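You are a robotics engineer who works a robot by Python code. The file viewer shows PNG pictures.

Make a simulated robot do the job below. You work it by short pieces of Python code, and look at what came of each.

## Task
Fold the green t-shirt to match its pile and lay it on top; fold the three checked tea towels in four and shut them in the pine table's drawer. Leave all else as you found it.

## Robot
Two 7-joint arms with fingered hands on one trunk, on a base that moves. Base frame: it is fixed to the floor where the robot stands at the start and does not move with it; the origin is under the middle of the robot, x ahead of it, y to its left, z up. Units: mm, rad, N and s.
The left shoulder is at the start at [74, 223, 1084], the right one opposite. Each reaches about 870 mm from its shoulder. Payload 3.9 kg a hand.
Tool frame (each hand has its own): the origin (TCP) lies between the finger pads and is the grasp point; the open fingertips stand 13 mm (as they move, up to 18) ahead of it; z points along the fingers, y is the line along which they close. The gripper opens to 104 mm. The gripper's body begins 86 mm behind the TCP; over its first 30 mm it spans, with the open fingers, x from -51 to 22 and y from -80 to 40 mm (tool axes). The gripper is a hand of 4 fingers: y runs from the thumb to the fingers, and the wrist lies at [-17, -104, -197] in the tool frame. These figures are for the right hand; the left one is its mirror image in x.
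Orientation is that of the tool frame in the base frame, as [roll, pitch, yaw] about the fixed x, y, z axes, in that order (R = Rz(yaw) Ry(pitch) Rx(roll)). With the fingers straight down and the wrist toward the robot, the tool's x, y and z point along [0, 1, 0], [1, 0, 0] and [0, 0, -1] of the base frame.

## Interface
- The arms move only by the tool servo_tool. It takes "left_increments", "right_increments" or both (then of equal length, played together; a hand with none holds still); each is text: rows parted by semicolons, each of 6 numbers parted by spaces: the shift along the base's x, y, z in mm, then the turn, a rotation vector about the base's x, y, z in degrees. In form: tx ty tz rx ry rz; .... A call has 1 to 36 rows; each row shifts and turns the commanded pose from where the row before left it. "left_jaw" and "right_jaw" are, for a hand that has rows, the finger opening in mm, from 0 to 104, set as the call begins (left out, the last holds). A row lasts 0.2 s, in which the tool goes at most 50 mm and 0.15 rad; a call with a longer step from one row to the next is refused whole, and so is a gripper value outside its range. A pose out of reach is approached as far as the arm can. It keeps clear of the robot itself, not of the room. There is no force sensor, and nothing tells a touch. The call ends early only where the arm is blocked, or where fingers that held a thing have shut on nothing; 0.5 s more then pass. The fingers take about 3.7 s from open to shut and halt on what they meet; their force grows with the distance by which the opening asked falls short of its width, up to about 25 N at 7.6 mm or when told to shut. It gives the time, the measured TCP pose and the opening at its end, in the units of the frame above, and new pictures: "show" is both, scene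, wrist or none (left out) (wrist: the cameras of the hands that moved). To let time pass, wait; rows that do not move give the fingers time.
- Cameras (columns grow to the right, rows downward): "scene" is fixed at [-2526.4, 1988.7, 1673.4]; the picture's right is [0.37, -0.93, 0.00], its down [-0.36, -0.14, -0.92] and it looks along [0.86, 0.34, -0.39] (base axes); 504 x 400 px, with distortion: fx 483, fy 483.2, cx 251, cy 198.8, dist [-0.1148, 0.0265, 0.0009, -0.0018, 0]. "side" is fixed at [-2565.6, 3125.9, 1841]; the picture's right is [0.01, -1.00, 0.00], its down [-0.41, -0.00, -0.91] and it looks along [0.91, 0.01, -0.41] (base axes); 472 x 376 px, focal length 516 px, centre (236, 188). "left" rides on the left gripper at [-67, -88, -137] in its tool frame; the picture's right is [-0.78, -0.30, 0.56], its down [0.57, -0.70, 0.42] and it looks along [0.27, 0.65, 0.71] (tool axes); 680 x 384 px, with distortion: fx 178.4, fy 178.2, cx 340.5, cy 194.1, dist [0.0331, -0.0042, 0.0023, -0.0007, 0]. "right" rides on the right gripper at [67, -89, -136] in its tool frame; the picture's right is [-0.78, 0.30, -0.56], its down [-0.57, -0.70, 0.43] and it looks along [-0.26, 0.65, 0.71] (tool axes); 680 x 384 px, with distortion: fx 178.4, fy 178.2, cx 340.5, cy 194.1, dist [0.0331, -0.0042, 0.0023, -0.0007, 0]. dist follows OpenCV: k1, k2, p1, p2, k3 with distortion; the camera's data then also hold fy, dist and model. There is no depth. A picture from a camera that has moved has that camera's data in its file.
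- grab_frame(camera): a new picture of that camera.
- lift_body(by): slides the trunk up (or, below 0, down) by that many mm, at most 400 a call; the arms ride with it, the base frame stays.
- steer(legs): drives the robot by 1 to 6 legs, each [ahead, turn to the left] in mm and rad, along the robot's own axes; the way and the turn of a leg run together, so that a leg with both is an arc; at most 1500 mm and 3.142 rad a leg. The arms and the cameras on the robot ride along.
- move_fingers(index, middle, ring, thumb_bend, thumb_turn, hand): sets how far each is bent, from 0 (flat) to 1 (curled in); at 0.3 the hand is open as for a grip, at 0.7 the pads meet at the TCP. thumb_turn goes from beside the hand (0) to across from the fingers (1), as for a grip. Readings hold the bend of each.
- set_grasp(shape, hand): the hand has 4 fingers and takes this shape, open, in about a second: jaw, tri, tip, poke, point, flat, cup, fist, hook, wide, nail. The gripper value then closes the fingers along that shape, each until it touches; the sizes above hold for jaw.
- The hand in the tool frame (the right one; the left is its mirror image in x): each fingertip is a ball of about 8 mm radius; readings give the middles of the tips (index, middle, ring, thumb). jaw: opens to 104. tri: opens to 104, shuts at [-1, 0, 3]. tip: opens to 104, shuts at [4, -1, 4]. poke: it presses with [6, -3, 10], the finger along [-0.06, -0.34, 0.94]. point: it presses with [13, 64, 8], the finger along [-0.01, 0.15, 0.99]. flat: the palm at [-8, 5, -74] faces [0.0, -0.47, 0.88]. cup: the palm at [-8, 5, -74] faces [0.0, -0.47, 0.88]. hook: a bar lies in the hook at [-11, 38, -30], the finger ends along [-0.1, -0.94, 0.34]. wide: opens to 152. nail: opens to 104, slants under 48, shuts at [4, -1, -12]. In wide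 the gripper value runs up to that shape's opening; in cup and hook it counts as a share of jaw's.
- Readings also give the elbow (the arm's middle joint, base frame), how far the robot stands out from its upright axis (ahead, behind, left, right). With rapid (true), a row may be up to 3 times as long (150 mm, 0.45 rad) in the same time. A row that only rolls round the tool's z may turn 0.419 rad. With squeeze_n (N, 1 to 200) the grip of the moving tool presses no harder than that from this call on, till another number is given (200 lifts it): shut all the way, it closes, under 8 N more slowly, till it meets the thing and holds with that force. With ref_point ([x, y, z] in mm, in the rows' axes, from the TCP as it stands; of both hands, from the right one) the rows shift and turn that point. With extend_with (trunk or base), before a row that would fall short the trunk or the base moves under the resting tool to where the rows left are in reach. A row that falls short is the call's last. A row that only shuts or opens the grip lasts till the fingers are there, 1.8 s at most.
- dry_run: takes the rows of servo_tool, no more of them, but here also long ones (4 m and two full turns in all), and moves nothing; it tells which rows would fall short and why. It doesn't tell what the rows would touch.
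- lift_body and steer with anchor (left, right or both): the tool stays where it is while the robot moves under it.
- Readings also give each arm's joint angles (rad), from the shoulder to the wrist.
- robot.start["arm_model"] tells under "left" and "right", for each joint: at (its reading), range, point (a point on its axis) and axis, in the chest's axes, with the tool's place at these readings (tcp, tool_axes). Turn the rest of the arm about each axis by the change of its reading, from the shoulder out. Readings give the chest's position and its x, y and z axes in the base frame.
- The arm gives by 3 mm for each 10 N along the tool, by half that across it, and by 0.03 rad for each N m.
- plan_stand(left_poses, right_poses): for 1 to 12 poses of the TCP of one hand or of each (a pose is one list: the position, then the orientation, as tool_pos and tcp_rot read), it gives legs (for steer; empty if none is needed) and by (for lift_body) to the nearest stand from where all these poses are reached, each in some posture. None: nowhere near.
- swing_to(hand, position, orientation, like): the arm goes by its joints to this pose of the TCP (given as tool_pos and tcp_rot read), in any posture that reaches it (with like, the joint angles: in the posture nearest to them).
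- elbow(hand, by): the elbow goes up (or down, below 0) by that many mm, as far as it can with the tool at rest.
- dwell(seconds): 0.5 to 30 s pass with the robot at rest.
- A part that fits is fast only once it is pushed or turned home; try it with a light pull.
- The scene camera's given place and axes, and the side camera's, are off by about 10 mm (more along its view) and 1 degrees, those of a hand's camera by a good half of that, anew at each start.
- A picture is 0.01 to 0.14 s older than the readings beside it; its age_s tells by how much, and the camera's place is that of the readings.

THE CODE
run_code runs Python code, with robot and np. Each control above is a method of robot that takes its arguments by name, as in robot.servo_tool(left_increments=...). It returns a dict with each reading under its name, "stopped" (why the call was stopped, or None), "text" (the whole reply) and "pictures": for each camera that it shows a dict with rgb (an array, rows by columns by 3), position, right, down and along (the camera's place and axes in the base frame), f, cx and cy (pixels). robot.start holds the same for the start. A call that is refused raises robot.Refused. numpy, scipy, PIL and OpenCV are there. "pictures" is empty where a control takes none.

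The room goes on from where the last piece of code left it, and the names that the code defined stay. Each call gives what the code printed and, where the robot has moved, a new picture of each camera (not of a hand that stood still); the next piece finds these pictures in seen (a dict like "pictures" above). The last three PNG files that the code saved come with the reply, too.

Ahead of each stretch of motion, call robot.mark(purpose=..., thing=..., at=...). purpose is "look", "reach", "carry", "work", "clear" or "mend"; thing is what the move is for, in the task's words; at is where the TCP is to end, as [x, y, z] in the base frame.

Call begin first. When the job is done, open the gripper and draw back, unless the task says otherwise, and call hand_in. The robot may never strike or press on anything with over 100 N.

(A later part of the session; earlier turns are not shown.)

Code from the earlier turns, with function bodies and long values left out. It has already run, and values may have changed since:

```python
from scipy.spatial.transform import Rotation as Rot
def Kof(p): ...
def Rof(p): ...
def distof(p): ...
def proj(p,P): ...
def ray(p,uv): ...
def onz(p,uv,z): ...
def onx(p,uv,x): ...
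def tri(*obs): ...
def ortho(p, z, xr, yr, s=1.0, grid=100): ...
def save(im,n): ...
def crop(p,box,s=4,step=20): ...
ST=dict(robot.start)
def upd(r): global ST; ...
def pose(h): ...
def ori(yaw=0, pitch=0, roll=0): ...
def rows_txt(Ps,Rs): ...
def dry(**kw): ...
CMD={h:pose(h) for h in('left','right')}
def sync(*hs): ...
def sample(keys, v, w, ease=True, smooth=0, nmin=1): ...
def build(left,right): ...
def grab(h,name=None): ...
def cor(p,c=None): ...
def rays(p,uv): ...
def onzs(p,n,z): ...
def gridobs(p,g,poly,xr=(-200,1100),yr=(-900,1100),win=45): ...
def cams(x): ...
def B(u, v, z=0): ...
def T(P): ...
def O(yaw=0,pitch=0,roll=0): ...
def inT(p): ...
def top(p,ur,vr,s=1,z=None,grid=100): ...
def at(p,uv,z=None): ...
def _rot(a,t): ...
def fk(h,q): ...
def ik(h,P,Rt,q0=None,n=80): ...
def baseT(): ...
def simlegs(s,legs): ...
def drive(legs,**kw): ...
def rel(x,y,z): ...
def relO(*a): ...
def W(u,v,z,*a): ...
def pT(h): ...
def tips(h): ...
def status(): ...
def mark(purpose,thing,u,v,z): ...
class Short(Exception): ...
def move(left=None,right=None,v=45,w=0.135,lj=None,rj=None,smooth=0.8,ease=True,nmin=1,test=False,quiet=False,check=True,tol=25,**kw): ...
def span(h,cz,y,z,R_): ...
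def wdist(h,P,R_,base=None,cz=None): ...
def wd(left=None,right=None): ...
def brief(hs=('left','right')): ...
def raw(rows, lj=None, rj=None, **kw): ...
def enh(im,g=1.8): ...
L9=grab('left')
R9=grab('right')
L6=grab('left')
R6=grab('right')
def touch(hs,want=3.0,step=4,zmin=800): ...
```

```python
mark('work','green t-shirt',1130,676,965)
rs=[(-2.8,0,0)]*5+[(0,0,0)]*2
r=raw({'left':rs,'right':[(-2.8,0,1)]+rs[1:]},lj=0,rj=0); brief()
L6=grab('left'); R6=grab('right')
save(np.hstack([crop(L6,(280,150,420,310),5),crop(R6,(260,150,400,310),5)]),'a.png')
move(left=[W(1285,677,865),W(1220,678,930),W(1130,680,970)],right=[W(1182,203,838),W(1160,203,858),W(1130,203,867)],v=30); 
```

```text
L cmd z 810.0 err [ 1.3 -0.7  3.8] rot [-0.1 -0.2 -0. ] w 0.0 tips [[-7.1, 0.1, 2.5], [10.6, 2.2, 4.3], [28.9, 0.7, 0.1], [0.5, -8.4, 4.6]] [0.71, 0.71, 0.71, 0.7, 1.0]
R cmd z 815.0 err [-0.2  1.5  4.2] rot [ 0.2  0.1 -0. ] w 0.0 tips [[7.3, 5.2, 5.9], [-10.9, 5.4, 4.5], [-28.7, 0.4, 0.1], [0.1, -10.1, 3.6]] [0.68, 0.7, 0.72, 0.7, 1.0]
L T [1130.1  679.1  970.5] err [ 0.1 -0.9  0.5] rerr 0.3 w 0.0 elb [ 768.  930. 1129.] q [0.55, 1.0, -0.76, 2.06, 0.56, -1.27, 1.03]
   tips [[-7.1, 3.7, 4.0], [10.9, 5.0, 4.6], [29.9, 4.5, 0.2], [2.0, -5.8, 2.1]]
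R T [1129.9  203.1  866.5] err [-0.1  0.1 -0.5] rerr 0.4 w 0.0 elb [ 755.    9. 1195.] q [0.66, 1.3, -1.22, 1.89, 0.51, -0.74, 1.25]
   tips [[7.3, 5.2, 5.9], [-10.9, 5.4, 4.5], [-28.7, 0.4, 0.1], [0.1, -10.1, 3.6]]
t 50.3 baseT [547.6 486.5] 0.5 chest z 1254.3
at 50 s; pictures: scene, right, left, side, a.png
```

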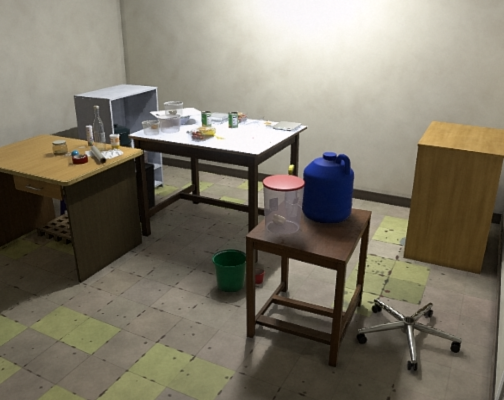

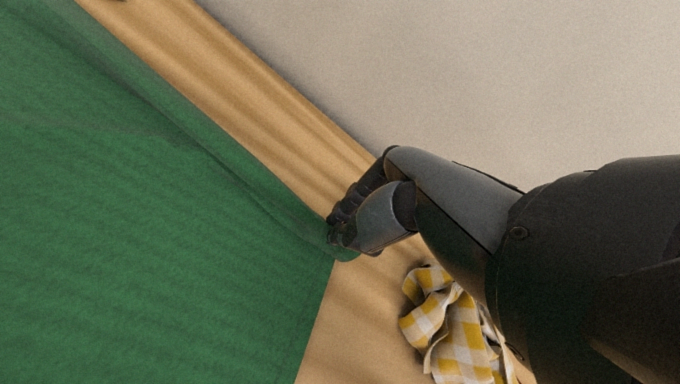

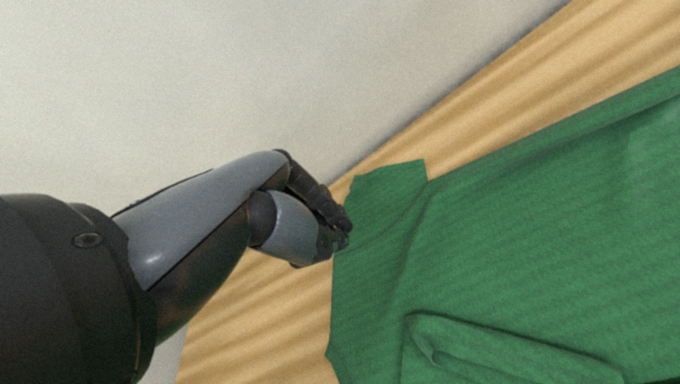

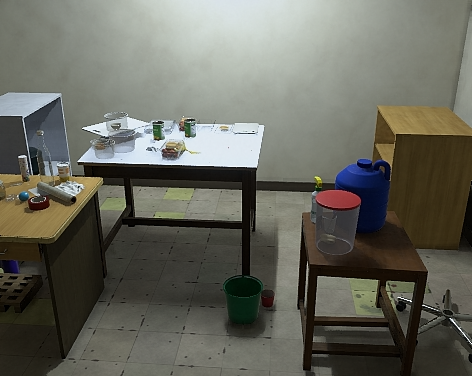

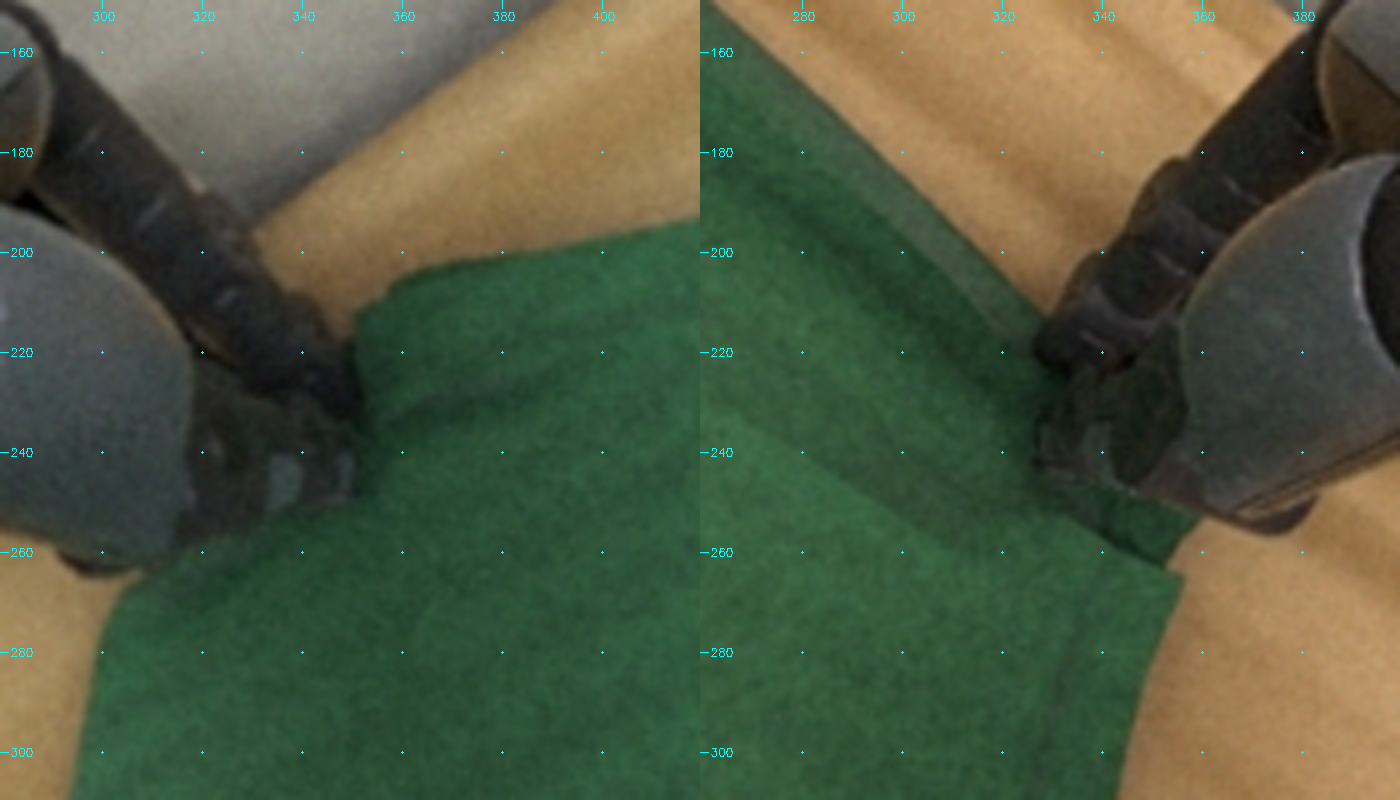

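```python
def gap(h):
    t=np.array(ST[h+'_fingertips']); return round(t[0,1]-t[3,1],1),round(t[1,1]-t[3,1],1)
print(gap('left'),gap('right'))
L7=grab('left')
save(enh(top(L7,(950,1400),(350,900),2,z=806,grid=50)),'a.png')
```

```text
(np.float64(9.5), np.float64(10.8)) (np.float64(15.3), np.float64(15.5))
at 51 s; pictures: a.png
```

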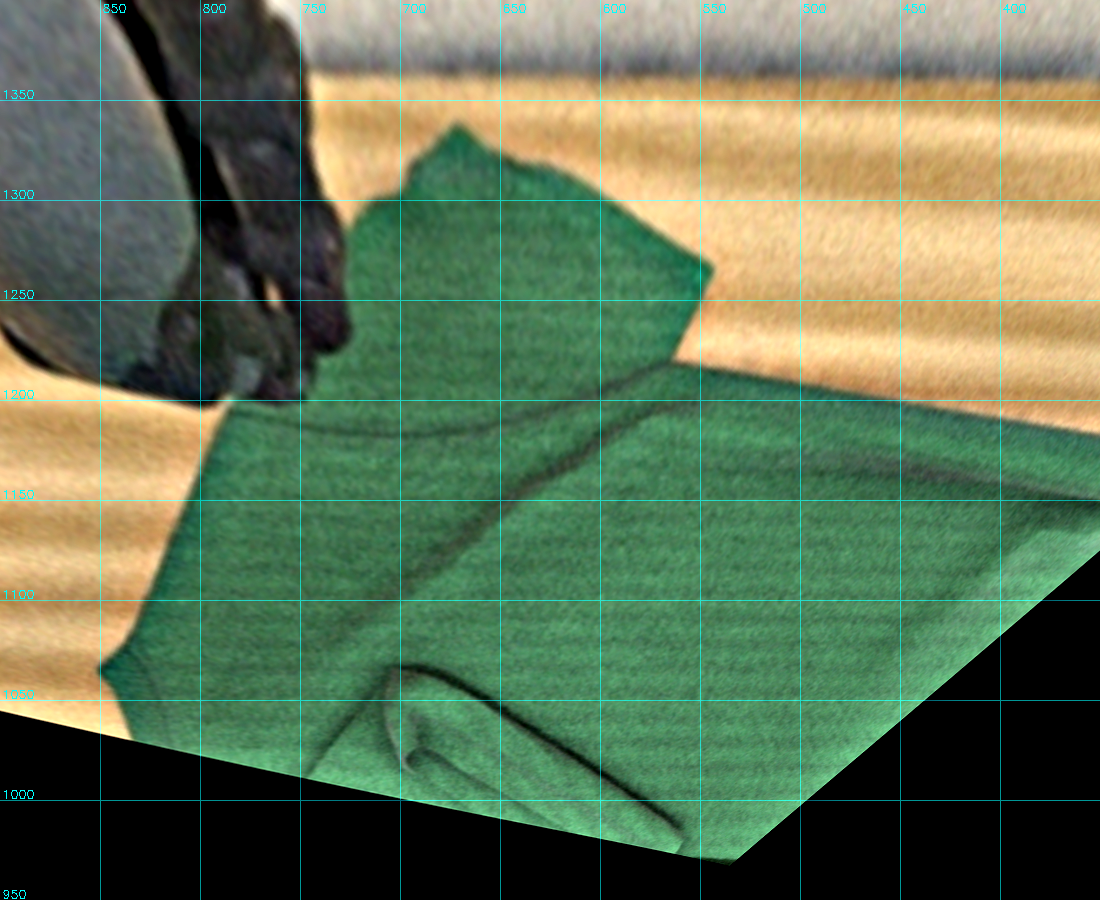

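```python
mark('mend','green t-shirt',1287,664,810)
move(left=[W(1270,666,880),W(1287,664,826),W(1287,664,811)],v=[40,30,8],lj=42,smooth=.4,quiet=True)
touch(['left'],want=4)
rs=[(-2.8,0,0)]*7+[(0,0,0)]*2
r=raw({'left':rs},lj=0); brief(['left']); print(gap('left'))
L6=grab('left'); save(crop(L6,(280,150,480,310),5),'a.png')
```

```text
L cmd z 808.6 err [ 0.7 -0.7  4.5] rot [-0.1 -0.3 -0.1] w 40.3 tips [[-8.4, 27.6, 4.2], [11.3, 28.1, 4.2], [32.5, 28.5, 0.3], [0.0, -30.2, 2.8]] [0.54, 0.54, 0.54, 0.56, 1.0]
L cmd z 808.6 err [ 0.9 -1.1  5.4] rot [-0.  -0.2 -0. ] w 0.0 tips [[-6.7, 5.1, 5.1], [10.1, 4.6, 5.4], [29.3, 1.1, 1.0], [1.5, -8.7, 4.6]] [0.68, 0.7, 0.72, 0.7, 1.0]
(np.float64(13.8), np.float64(13.3))
at 56 s; pictures: scene, left, side, a.png
```

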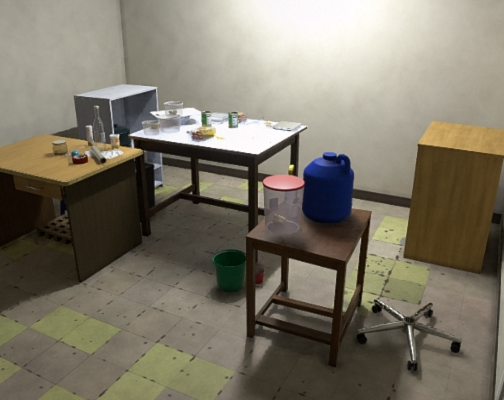

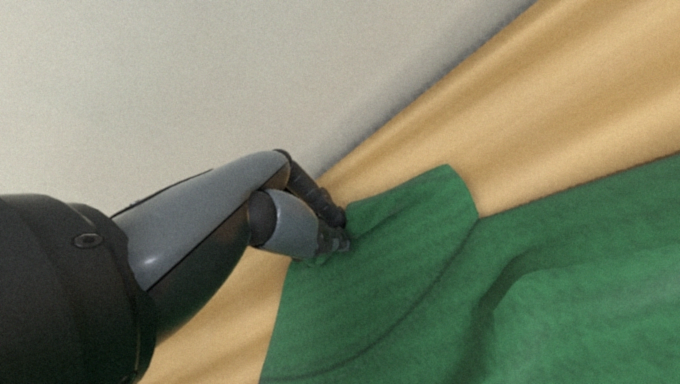

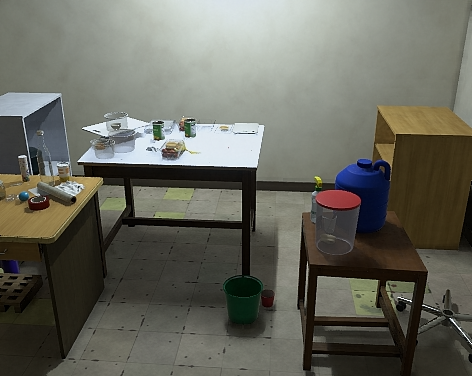

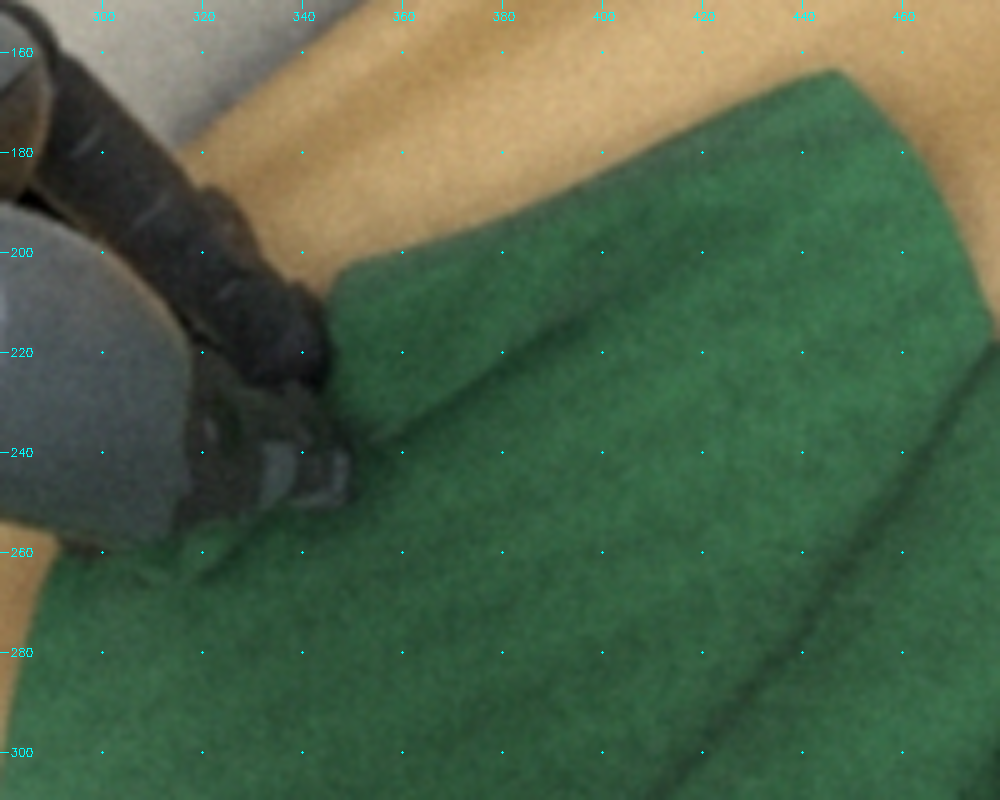

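```python
mark('work','green t-shirt',1015,678,842)
move(left=[W(1262,668,850),W(1205,674,915),W(1130,678,940),W(1065,678,910),W(1016,678,843)],
     right=[W(1130,203,867),W(1130,203,867),W(1126,202,866),W(1105,202,855),W(1090,201,832)],v=30); print(gap('left'),gap('right'))
L7=grab('left'); R7=grab('right')
save(enh(np.vstack([top(L7,(800,1300),(100,950),1.3,z=808,grid=50),top(R7,(800,1300),(100,950),1.3,z=808,grid=50)])),'a.png')
```

```text
L T [1016.4  677.7  843.5] err [ 0.4 -0.3  0.5] rerr 0.2 w 0.0 elb [ 676.  946. 1094.] q [0.17, 1.04, -0.91, 2.17, 0.11, -1.09, 1.24]
   tips [[-6.7, 5.1, 5.1], [10.1, 4.6, 5.4], [29.3, 1.1, 1.0], [2.1, -7.2, 3.4]]
R T [1090.4  201.   831.7] err [ 0.4  0.  -0.3] rerr 0.3 w 0.0 elb [ 731.    2. 1183.] q [0.52, 1.31, -1.2, 1.93, 0.32, -0.71, 1.36]
   tips [[7.3, 5.2, 5.9], [-10.9, 5.4, 4.5], [-28.7, 0.4, 0.1], [0.1, -10.1, 3.6]]
t 59.6 baseT [547.6 486.5] 0.5 chest z 1254.5
(np.float64(12.3), np.float64(11.8)) (np.float64(15.3), np.float64(15.5))
at 60 s; pictures: scene, right, left, side, a.png
```

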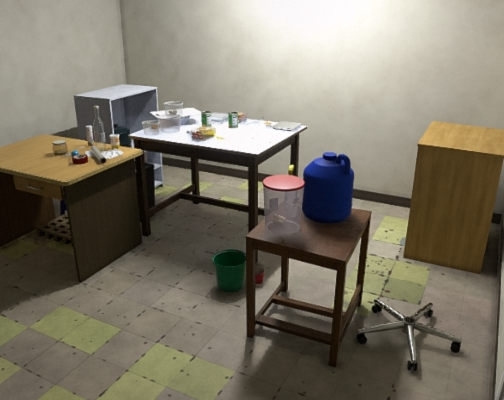

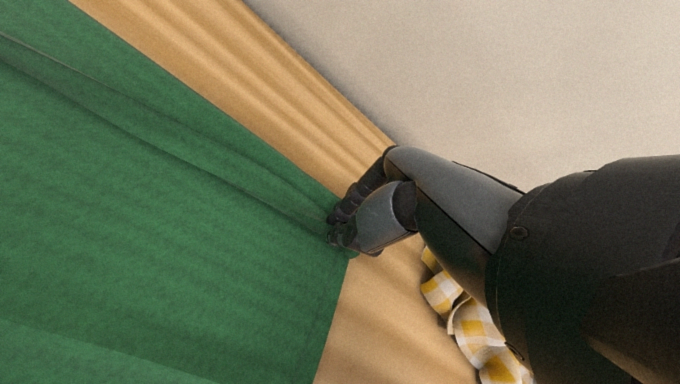

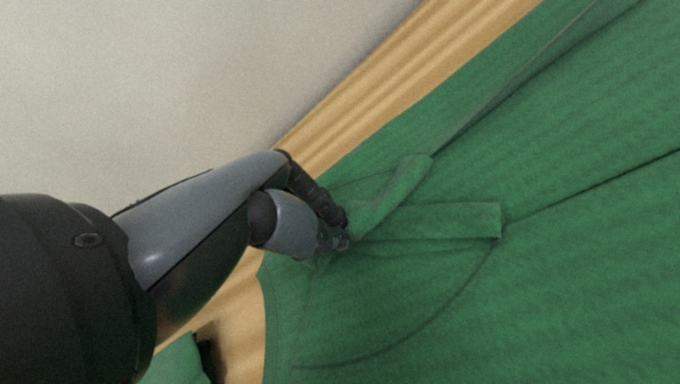

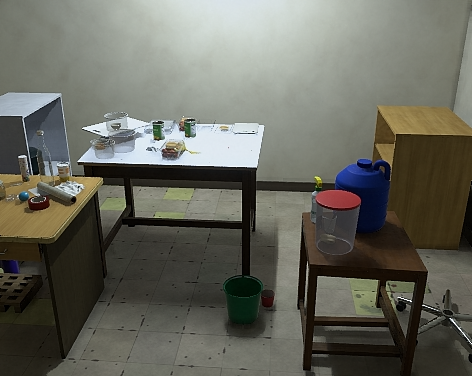

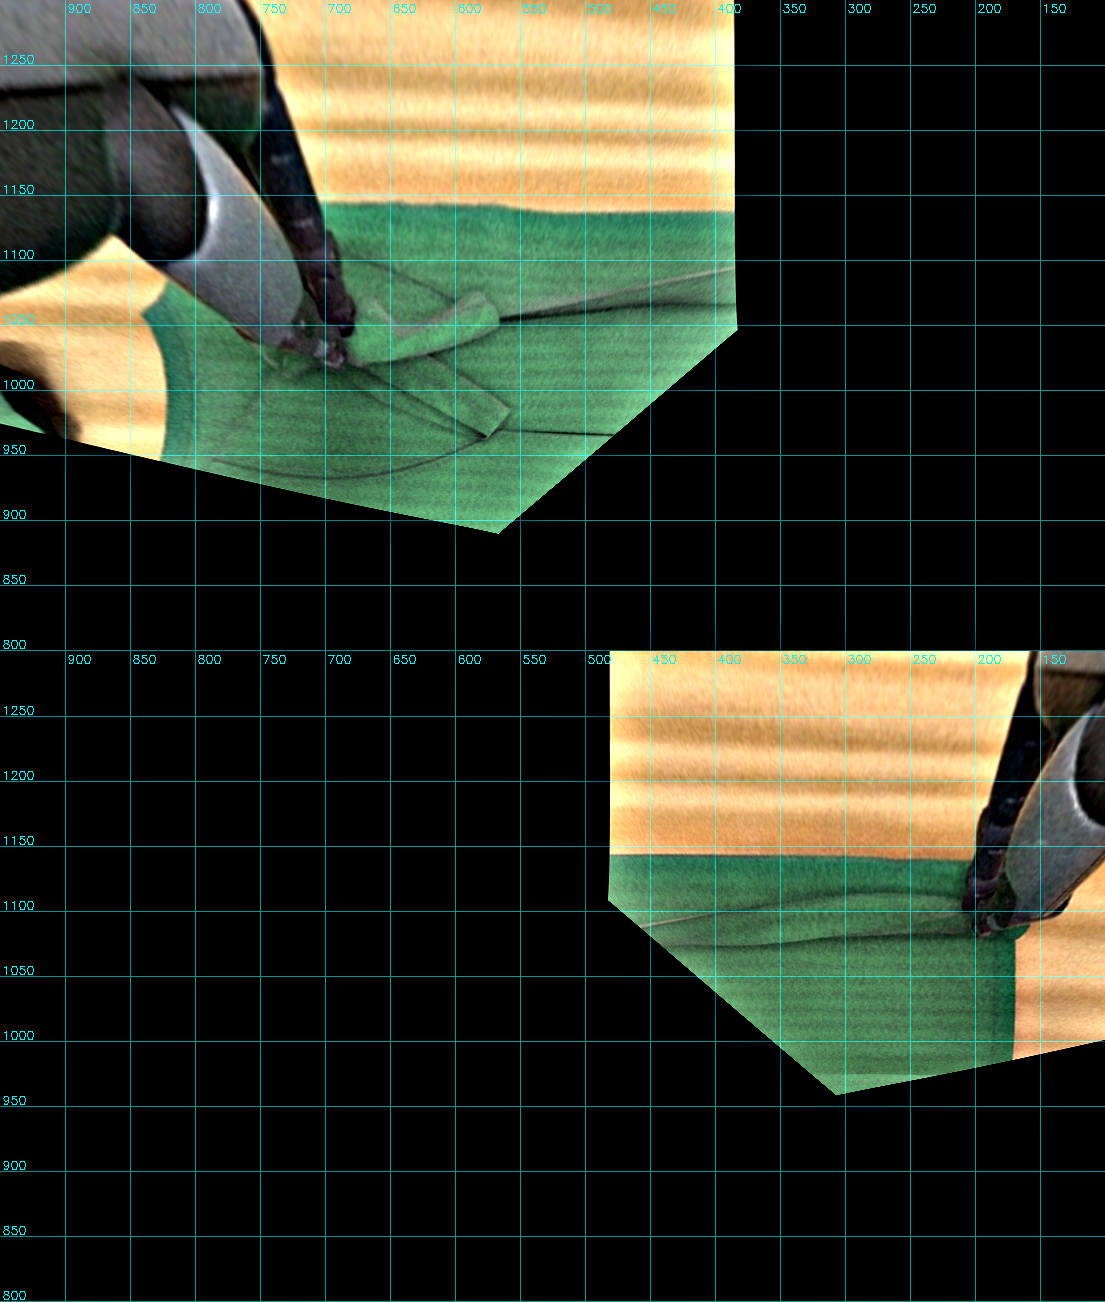

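```python
mark('work','green t-shirt',1002,678,838)
move(left=W(1002,678,839),right=W(1081,200,829),v=10,quiet=True)
rs=[(0,0,0)]*2+[(-2,0,0)]*4
raw({'left':rs,'right':rs},lj=44,rj=44)
mark('clear','green t-shirt',930,600,960)
l=[W(985,678,835,0,-6),W(925,678,837,0,-8),W(935,640,885,-15,-4),W(965,560,950,-40,0)]; r_=[W(1065,200,826,0,-6),W(1000,200,826,0,-8),W(1000,195,880,10,-4),W(1060,195,950,30,0)]
wd(l,r_)
move(left=l,right=r_,v=[15,20,35,45],smooth=.4)
L8=grab('left'); R8=grab('right')
save(enh(np.vstack([top(L8,(800,1200),(100,950),1.3,z=810,grid=50),top(R8,(800,1200),(100,950),1.3,z=810,grid=50)])),'a.png')
```

```text
left [349, 351, 339, 315, 298, 290, 290, 295, 303, 306]
right [423, 426, 413, 386, 366, 357, 363, 376, 390, 396]
L T [964.8 559.9 950.1] err [-0.2 -0.1  0.1] rerr 0.2 w 43.8 elb [ 733.  949. 1131.] q [0.44, 1.1, -0.96, 2.48, 0.53, -1.09, 0.72]
   tips [[-9.4, 29.9, 4.3], [12.1, 30.0, 3.6], [32.3, 30.0, 0.3], [0.1, -31.1, 3.1]]
R T [1060.   194.4  949.7] err [ 0.  -0.6 -0.3] rerr 0.1 w 42.9 elb [ 695.  -16. 1300.] q [0.8, 1.72, -1.27, 2.21, 1.1, -0.44, 0.47]
   tips [[10.4, 29.7, 3.3], [-10.7, 29.2, 3.2], [-31.4, 29.0, -0.2], [-0.1, -30.7, 2.6]]
t 65.6 baseT [547.6 486.5] 0.5 chest z 1253.8
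at 66 s; pictures: scene, right, left, side, a.png
```

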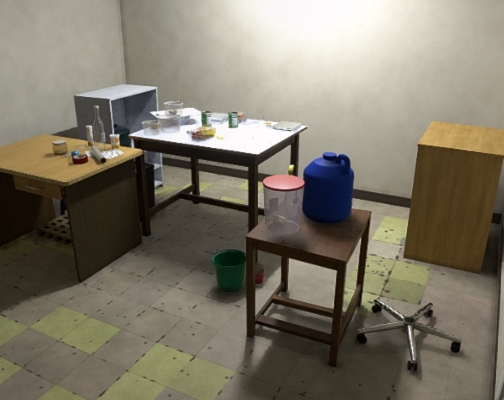

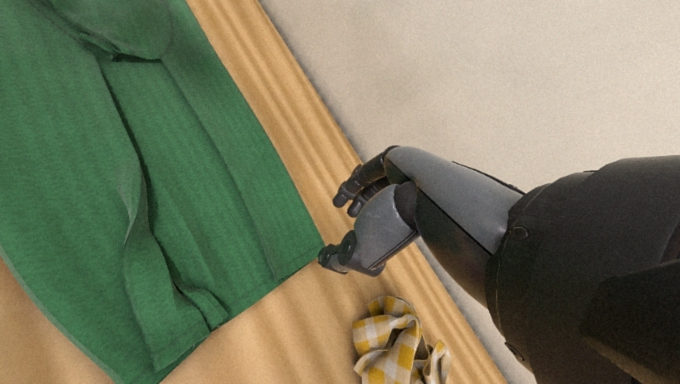

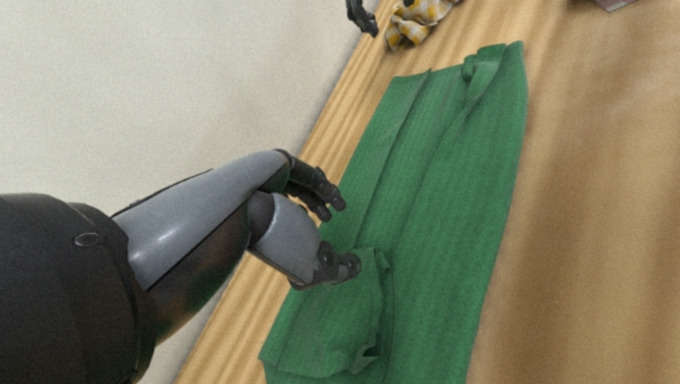

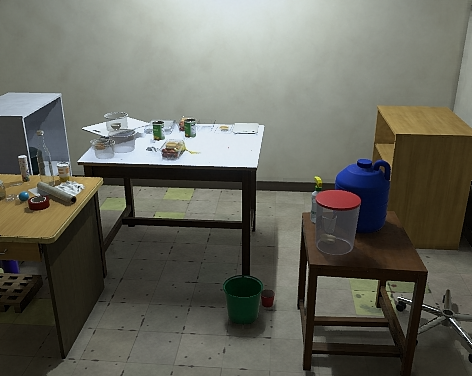

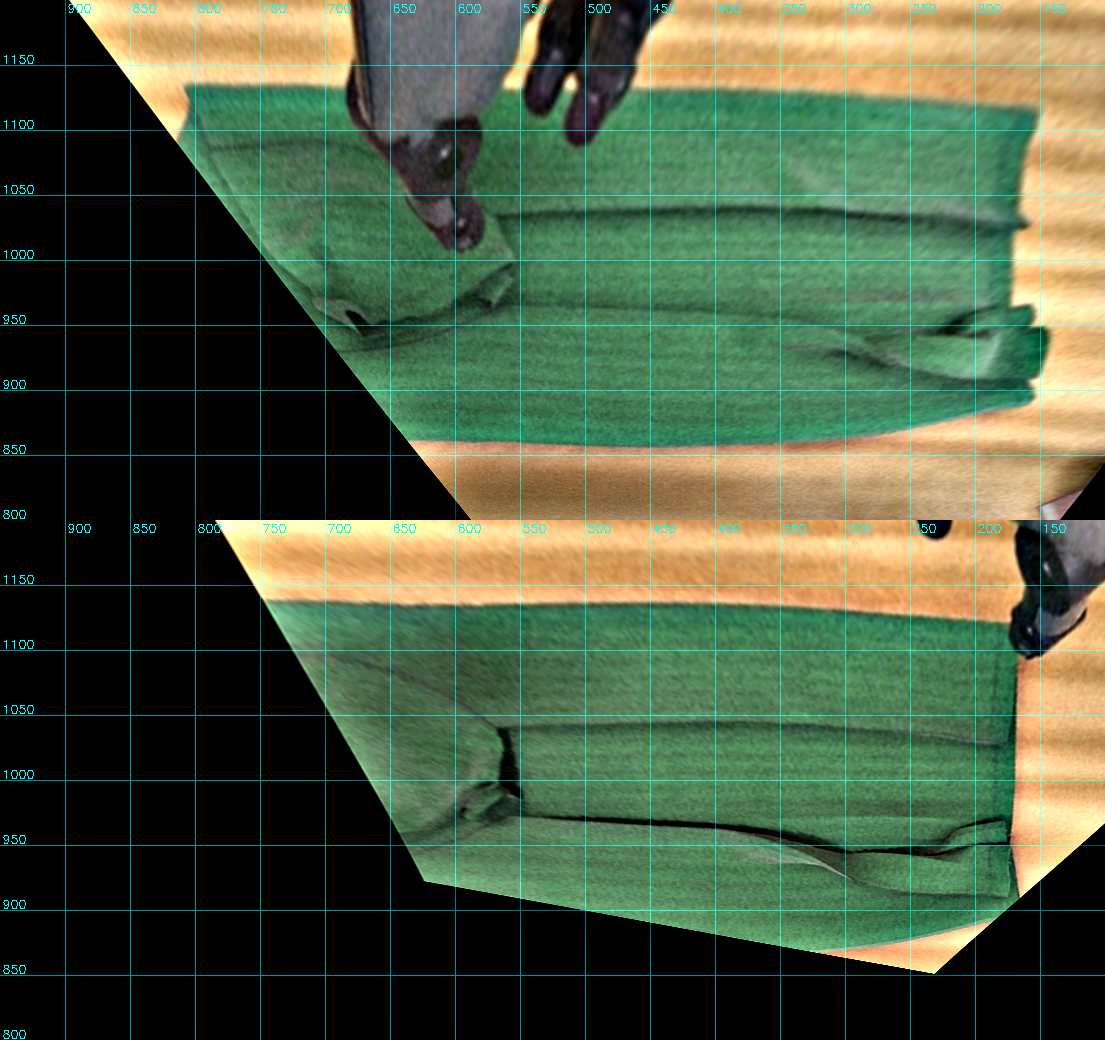

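```python
def virt(base,cz,**paths):
    # dry-run T-frame paths as if the robot stood at base=(u,v,deg), chest cz
    b=baseT(); dth=b[2]-np.radians(base[2]); Rz=Rot.from_euler('z',dth); dz=ST['chest position'][2]-cz
    out={}
    for h,wps in paths.items():
        o=[];Rl=None
        for P,R_ in wps:
            R_=Rl if R_ is None else R_; Rl=R_
            o.append((B(b[0],b[1],dz)+Rz.apply(P-B(base[0],base[1],0)),Rz*R_))
        out[h]=o
    t=dry(**out)['text']; return '\n'.join(s[:230] for s in t.split('\n') if 'fingertips at' not in s)
lp=[W(915,420,950,-60),W(915,205,870,-90),W(915,205,818),W(900,260,930),W(890,380,1030),W(890,500,1070),W(890,620,1030),W(890,700,950),W(890,745,845),W(890,760,900)]
rp=[W(1110,280,950,60),W(1097,205,870,90),W(1097,205,818),W(1100,260,930),W(1105,380,1030),W(1105,500,1070),W(1105,620,1030),W(1105,700,950),W(1105,745,845),W(1105,760,900)]
for hd in(12,20,28):
    print(hd,virt((548,486,hd),1254,left=lp,right=rp))
```

```text
12 every row is in reach
20 left hand would fall short: row 2, 3, 4 (row 2: the arm would meet the robot's body; short by 23.0 mm and 0.052 rad; another posture of the arm reaches the last pose; with extend_with the robot looks for a place from which the row
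28 left hand would fall short: row 2, 3, 4 (row 2: the arm would meet the robot's body; short by 65.0 mm and 0.14 rad; another posture of the arm reaches the last pose; with extend_with the robot looks for a place from which the rows
at 66 s; pictures: scene, side
```

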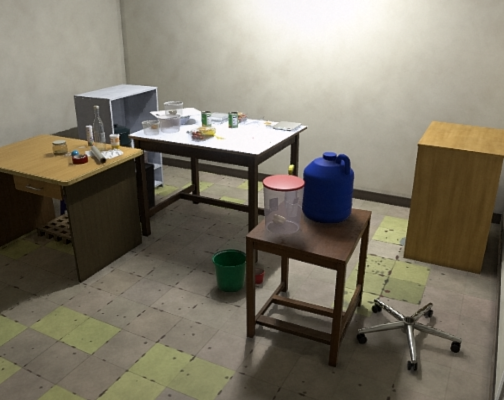

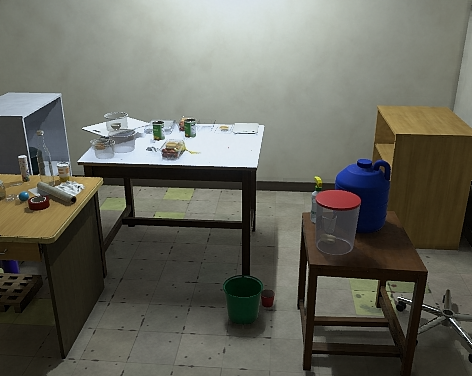

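```python
for hd in(0.5,6,10,15): print(hd,virt((548,486,hd),1254,left=lp,right=rp))
mark('reach','green t-shirt',915,205,865)
drive([(0,np.radians(11.5))])
l=[W(925,420,945,-60),W(912,208,865,-90)]; r_=[W(1108,255,935,60),W(1095,205,865,90)]
move(left=l,right=r_,lj=46,rj=46)
L8=grab('left'); R8=grab('right')
save(enh(np.hstack([top(L8,(830,1180),(80,380),2.4,z=810,grid=50),top(R8,(830,1180),(80,380),2.4,z=810,grid=50)]),1.4),'a.png')
```

```text
0.5 left hand would fall short: row 7, 8 (row 7: joint 3, 4 at its end (1 is at the shoulder); short by 28.0 mm and 0.0 rad; another posture of the arm reaches the last pose; with extend_with the robot looks for a place from which the
right hand would fall short: row 9, 10 (row 9: the arm would meet the robot's body; short by 13.0 mm and 0.0 rad; another posture of the arm reaches the last pose; with extend_with the robot looks for a place from which the rows a
6 every row is in reach
10 every row is in reach
15 left hand would fall short: row 3 (row 3: the arm would meet the robot's body; short by 43.0 mm and 0.0 rad; another posture of the arm reaches the last pose; with extend_with the robot looks for a place from which the rows are in
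steer None baseT [551.8 488.6] 11.648299499242823 out [580.0, 240.0, 530.0, 580.0]
L T [911.7 207.9 865.3] err [-0.3 -0.1  0.3] rerr 0.5 w 45.2 elb [ 841.  644. 1138.] q [1.21, -0.17, -1.55, 1.34, 1.14, -0.74, 0.02]
   tips [[-9.4, 29.9, 4.3], [10.6, 31.2, 4.0], [32.5, 30.5, 0.9], [0.2, -31.8, 2.6]]
R T [1095.5  205.   864.9] err [ 0.5  0.  -0.1] rerr 0.3 w 44.9 elb [ 823.   35. 1252.] q [0.71, 1.51, -1.14, 1.62, 2.31, -0.92, -1.5]
   tips [[9.9, 30.4, 3.3], [-10.1, 30.3, 3.4], [-32.1, 30.6, -0.1], [-0.3, -31.8, 3.3]]
t 70.0 baseT [551.8 488.6] 11.8 chest z 1253.4
at 70 s; pictures: scene, right, left, side, a.png
```

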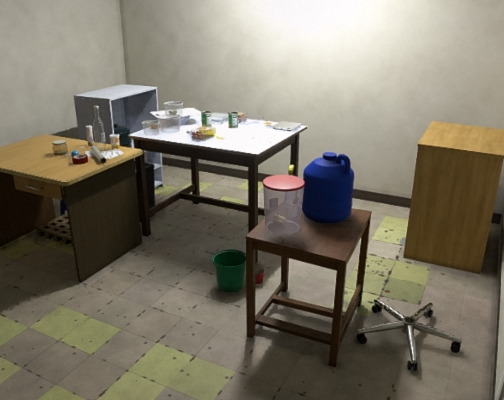

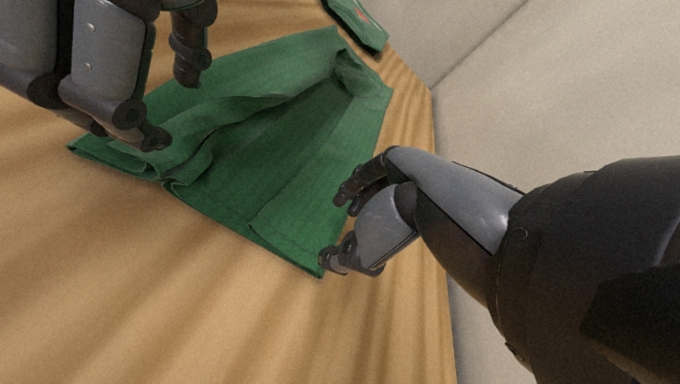

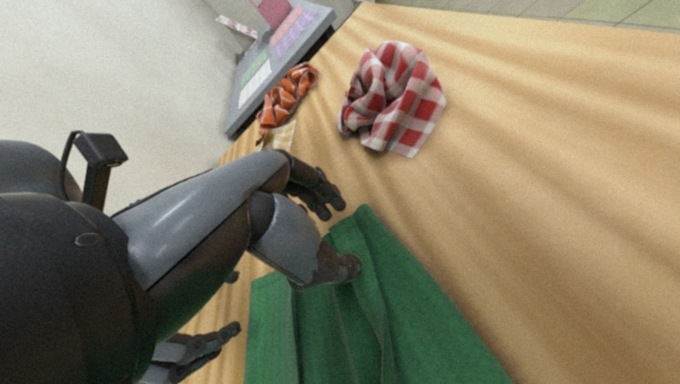

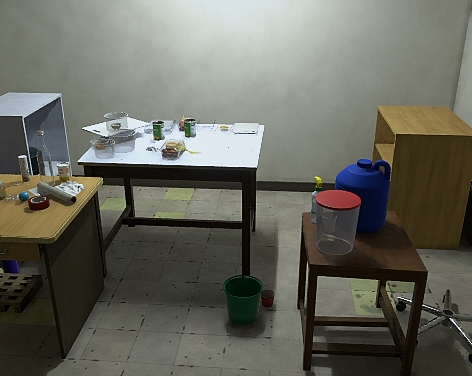

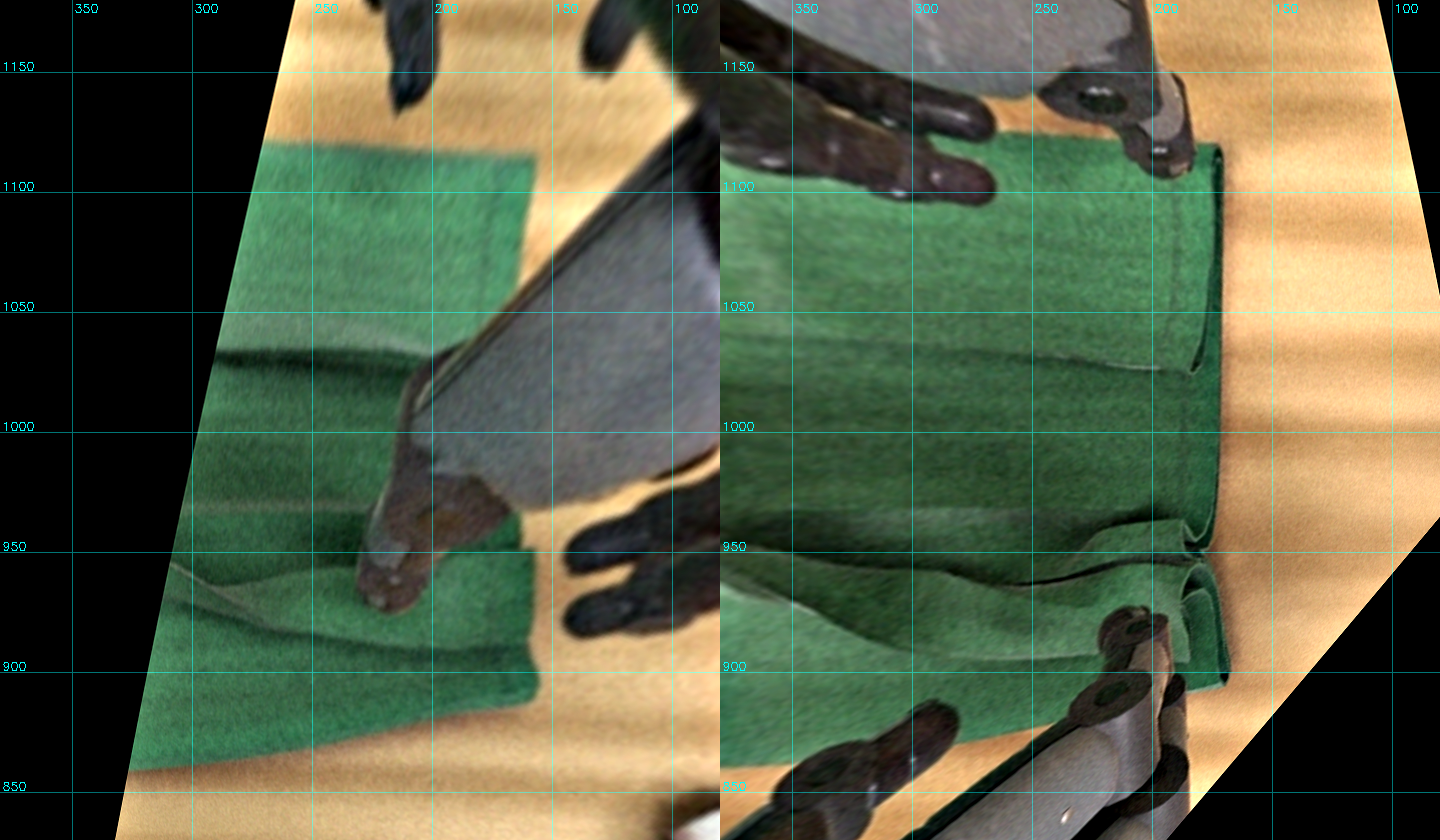

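```python
save(enh(crop(R8,(50,80,350,300),5),1.5),'a.png'); print(tips('left'),tips('right'))
print(tri((inT(L8),(365,204)),(inT(R8),(67,146))),tri((inT(L8),(252,281)),(inT(R8),(322,277))))
```

```text
[[902.4 178.  860.8]
 [922.4 176.7 861.1]
 [944.3 177.5 864.2]
 [911.8 239.7 862.9]] [[1085.6  235.4  861.6]
 [1105.6  235.3  861.6]
 [1127.6  235.7  865.2]
 [1095.9  173.2  861.6]]
(array([892.5, 165.5, 812.9]), array([5.8, 5.8])) (array([1109.9,  165.5,  818.3]), array([7.4, 7.4]))
at 70 s; pictures: a.png
```

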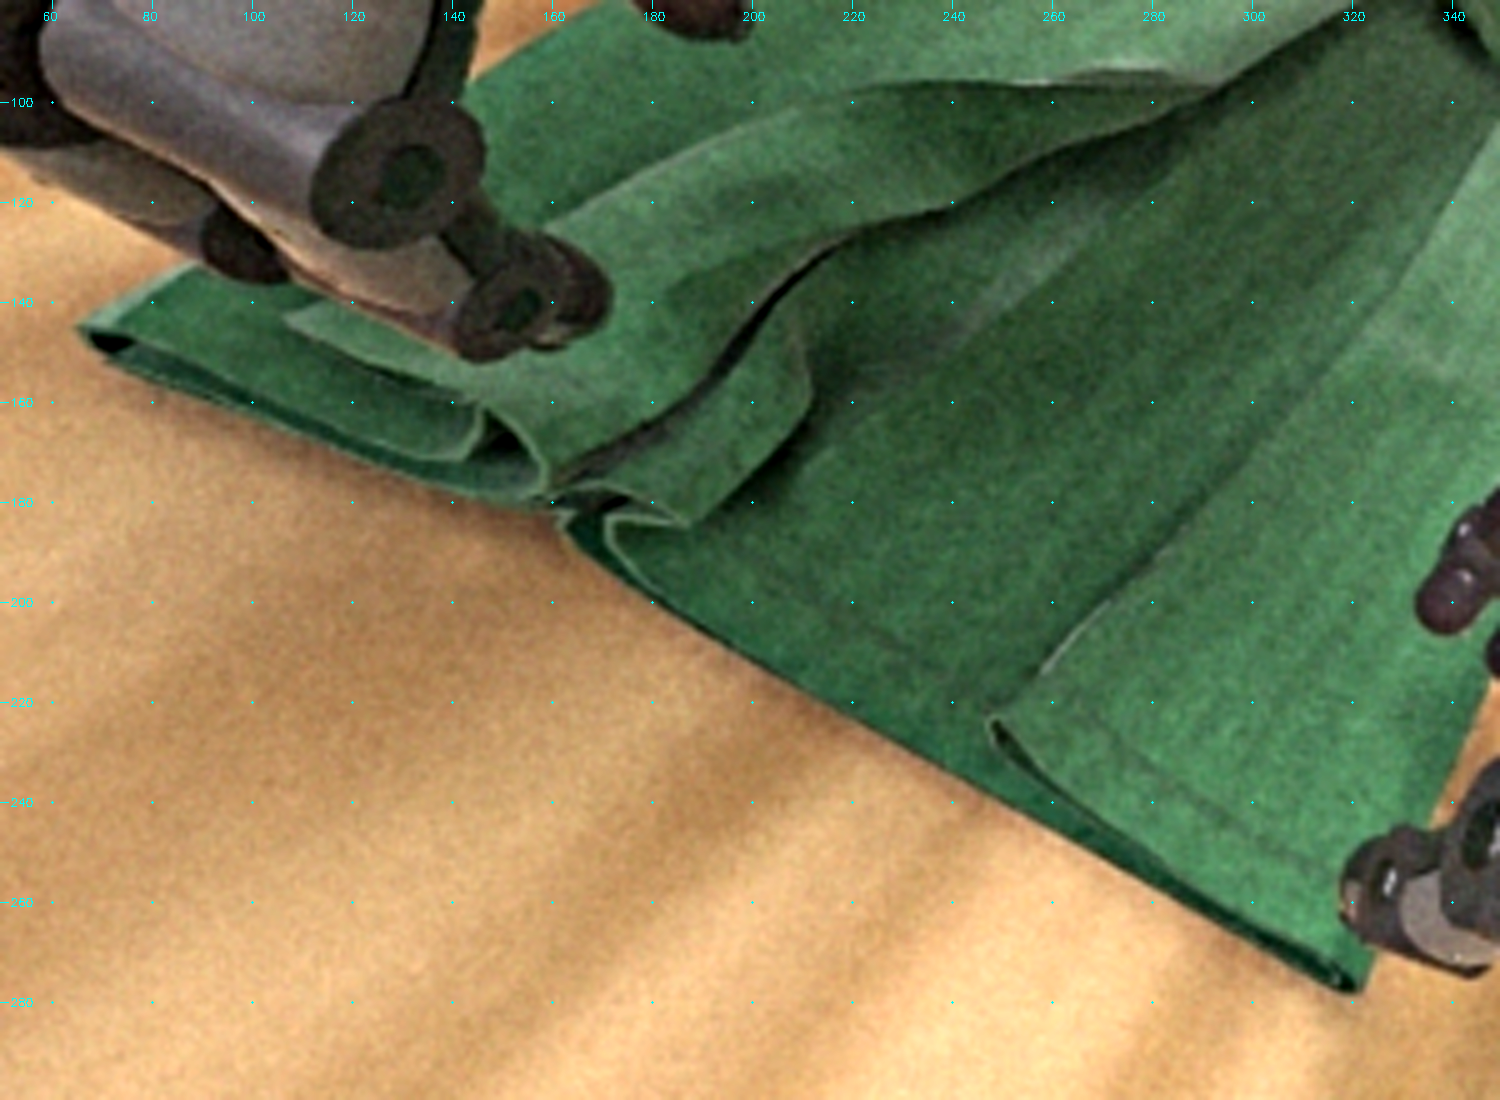

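```python
def gap(h):
    t=np.array(ST[h+'_fingertips']); return float(round(t[0,1]-t[3,1],1)),float(round(t[1,1]-t[3,1],1))
def pinch(hs,static,n=None,dz=0,**kw):
    # close, moving the hand so that the 'thumb' or 'fingers' side stays put (None: symmetric)
    wmax=max(ST[h+'_width'] for h in hs); n=n or int(np.ceil(wmax/5.6)); rows={}
    for h in hs:
        y=T(CMD[h][1].apply([0,1,0])); y[2]=0
        s={'thumb':-1,'fingers':1,None:0}[static[h] if isinstance(static,dict) else static]
        m=int(round(ST[h+'_width']/5.6))
        rows[h]=[tuple(y*2.8*s*(i<m)+np.array([0,0,dz*(i==0)])) for i in range(n+2)]
    raw(rows,lj=0 if 'left' in hs else None,rj=0 if 'right' in hs else None,**kw)
    brief(hs); print('gap',{h:gap(h) for h in hs})
mark('reach','green t-shirt',906,205,816)
move(left=[W(906,205,832),W(906,205,816)],right=[W(1097,208,832),W(1097,208,817)],v=[22,8],smooth=.3,quiet=True)
touch(['left','right'],want=4)
mark('work','green t-shirt',906,228,816)
pinch(['left','right'],{'left':'thumb','right':'fingers'})
L6=grab('left'); R6=grab('right')
save(enh(np.hstack([crop(L6,(250,150,450,330),4),crop(R6,(50,80,400,310),3)[:690]][::1]) if False else crop(R6,(50,60,400,310),4),1.4),'a.png')
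```

```text
L cmd z 814.0 err [-0.3 -0.6  3.6] rot [-0.4 -0.4  0.1] w 46.1 tips [[-9.8, 31.4, 3.8], [11.0, 30.3, 3.5], [32.5, 30.5, 0.9], [0.2, -31.8, 2.6]] [0.52, 0.53, 0.52, 0.52, 1.0]
R cmd z 817.0 err [0.2 0.1 3. ] rot [ 0.  -0.1 -0. ] w 45.8 tips [[9.9, 30.4, 3.3], [-11.1, 30.1, 4.7], [-32.1, 30.6, -0.1], [-0.3, -31.8, 3.3]] [0.52, 0.53, 0.53, 0.52, 1.0]
L cmd z 814.0 err [-1.2 -0.8  3.8] rot [-0.2 -0.3  0. ] w 0.0 tips [[-7.5, 3.8, 3.9], [10.8, 7.7, 3.7], [29.3, 2.7, 0.5], [1.4, -12.7, 2.2]] [0.69, 0.7, 0.71, 0.69, 1.0]
R cmd z 817.0 err [-0.   0.7  3.5] rot [-0.2 -0.2  0.1] w 0.0 tips [[6.7, 1.7, 3.6], [-11.2, 3.8, 3.2], [-29.1, -0.1, 2.1], [0.2, -15.9, 3.0]] [0.7, 0.71, 0.72, 0.64, 1.0]
gap {'left': (16.5, 20.4), 'right': (17.6, 19.7)}
at 75 s; pictures: scene, right, left, side, a.png
```

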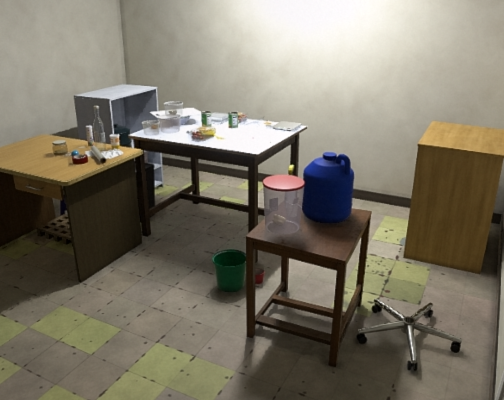

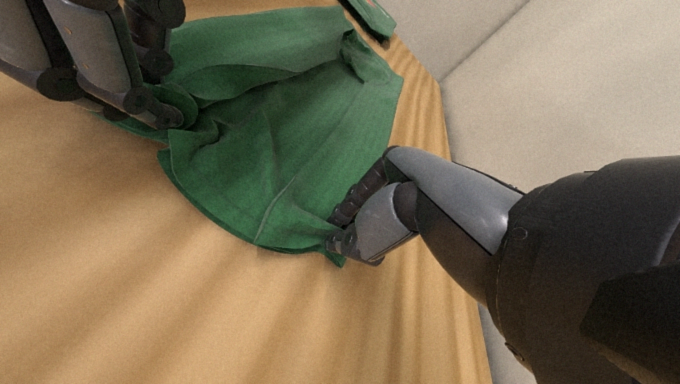

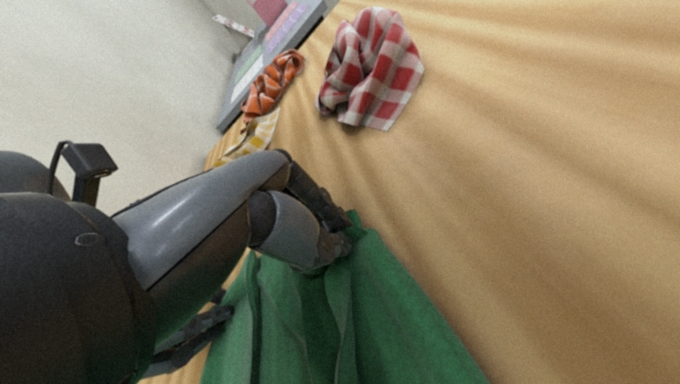

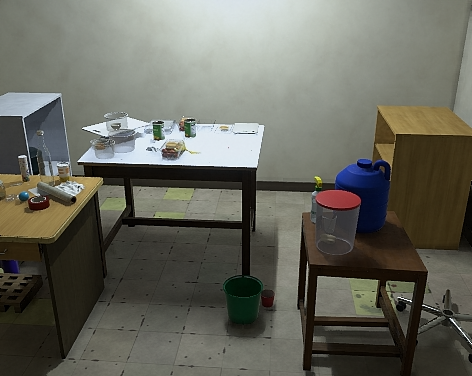

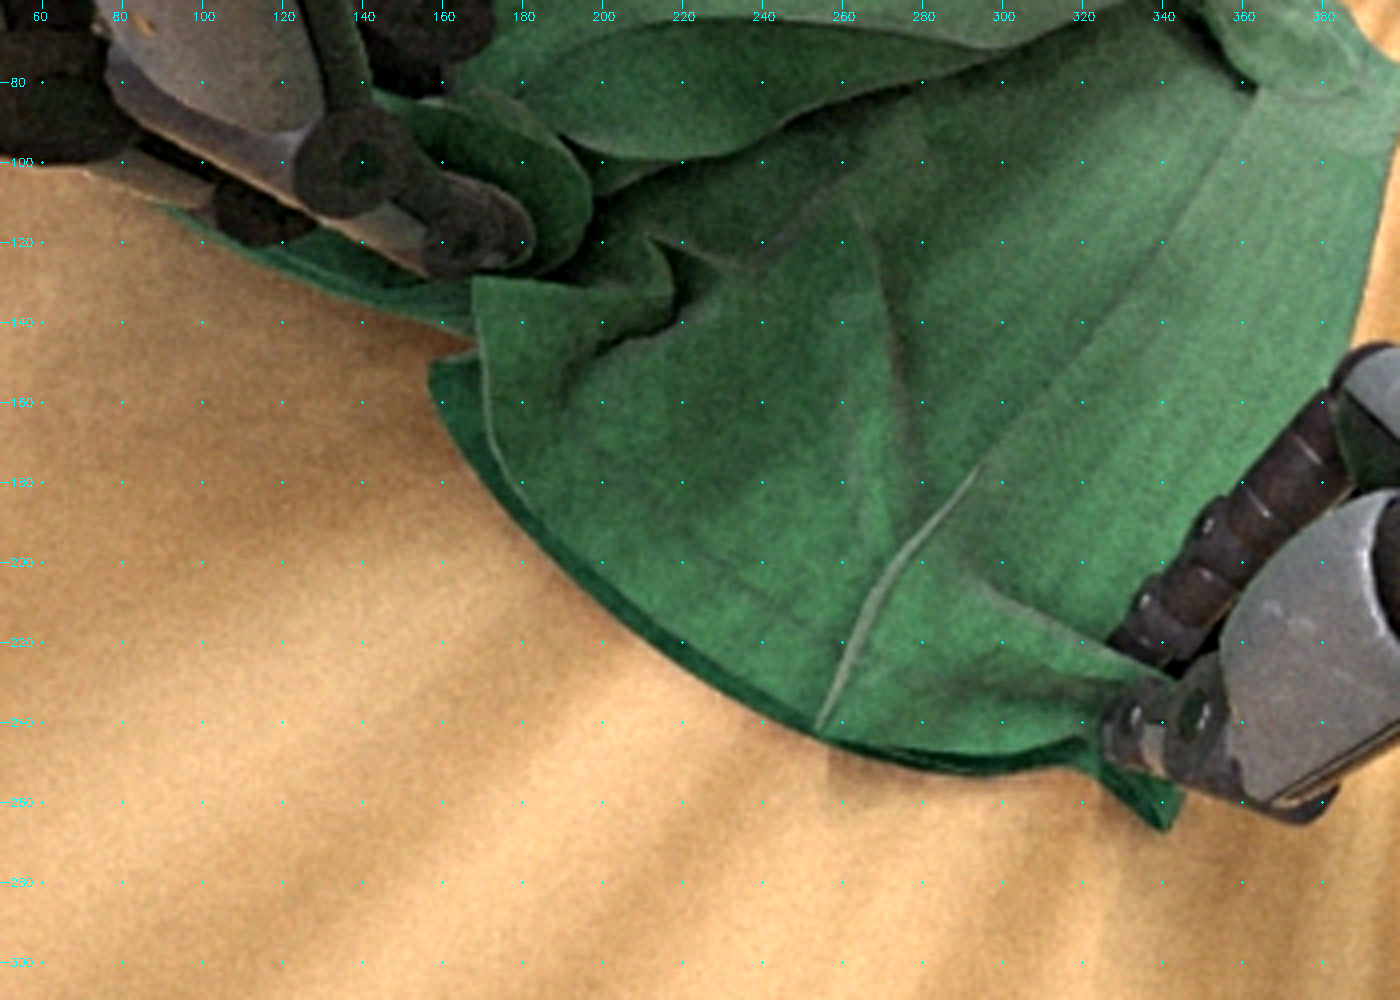

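```python
mark('work','green t-shirt',875,500,1035)
move(left=[W(885,240,865),W(874,290,945),W(874,390,1015),W(874,500,1035)],right=[W(1102,242,865),W(1106,290,945),W(1107,390,1015),W(1107,500,1035)],v=30); print(gap('left'),gap('right'))
L7=grab('left'); R7=grab('right')
```

```text
L T [ 874.   499.7 1034.9] err [-0.  -0.3 -0.1] rerr 0.2 w 0.0 elb [ 780.  939. 1241.] q [1.21, 0.99, -1.22, 2.48, 1.48, -0.92, -0.07]
   tips [[-6.8, 3.7, 4.8], [10.9, 8.5, 2.8], [30.8, 3.1, 0.8], [1.2, -11.1, 2.7]]
R T [1106.7  499.7 1034.6] err [-0.3 -0.3 -0.4] rerr 0.1 w 0.0 elb [ 914.  116. 1279.] q [1.25, 1.22, -1.21, 1.94, 1.88, -0.89, -0.5]
   tips [[7.1, 3.4, 3.8], [-11.2, 3.8, 3.2], [-29.2, 0.5, 1.2], [0.1, -14.8, 3.2]]
t 78.2 baseT [551.8 488.6] 11.8 chest z 1252.8
(14.8, 19.6) (18.2, 18.6)
at 78 s; pictures: scene, right, left, side
```

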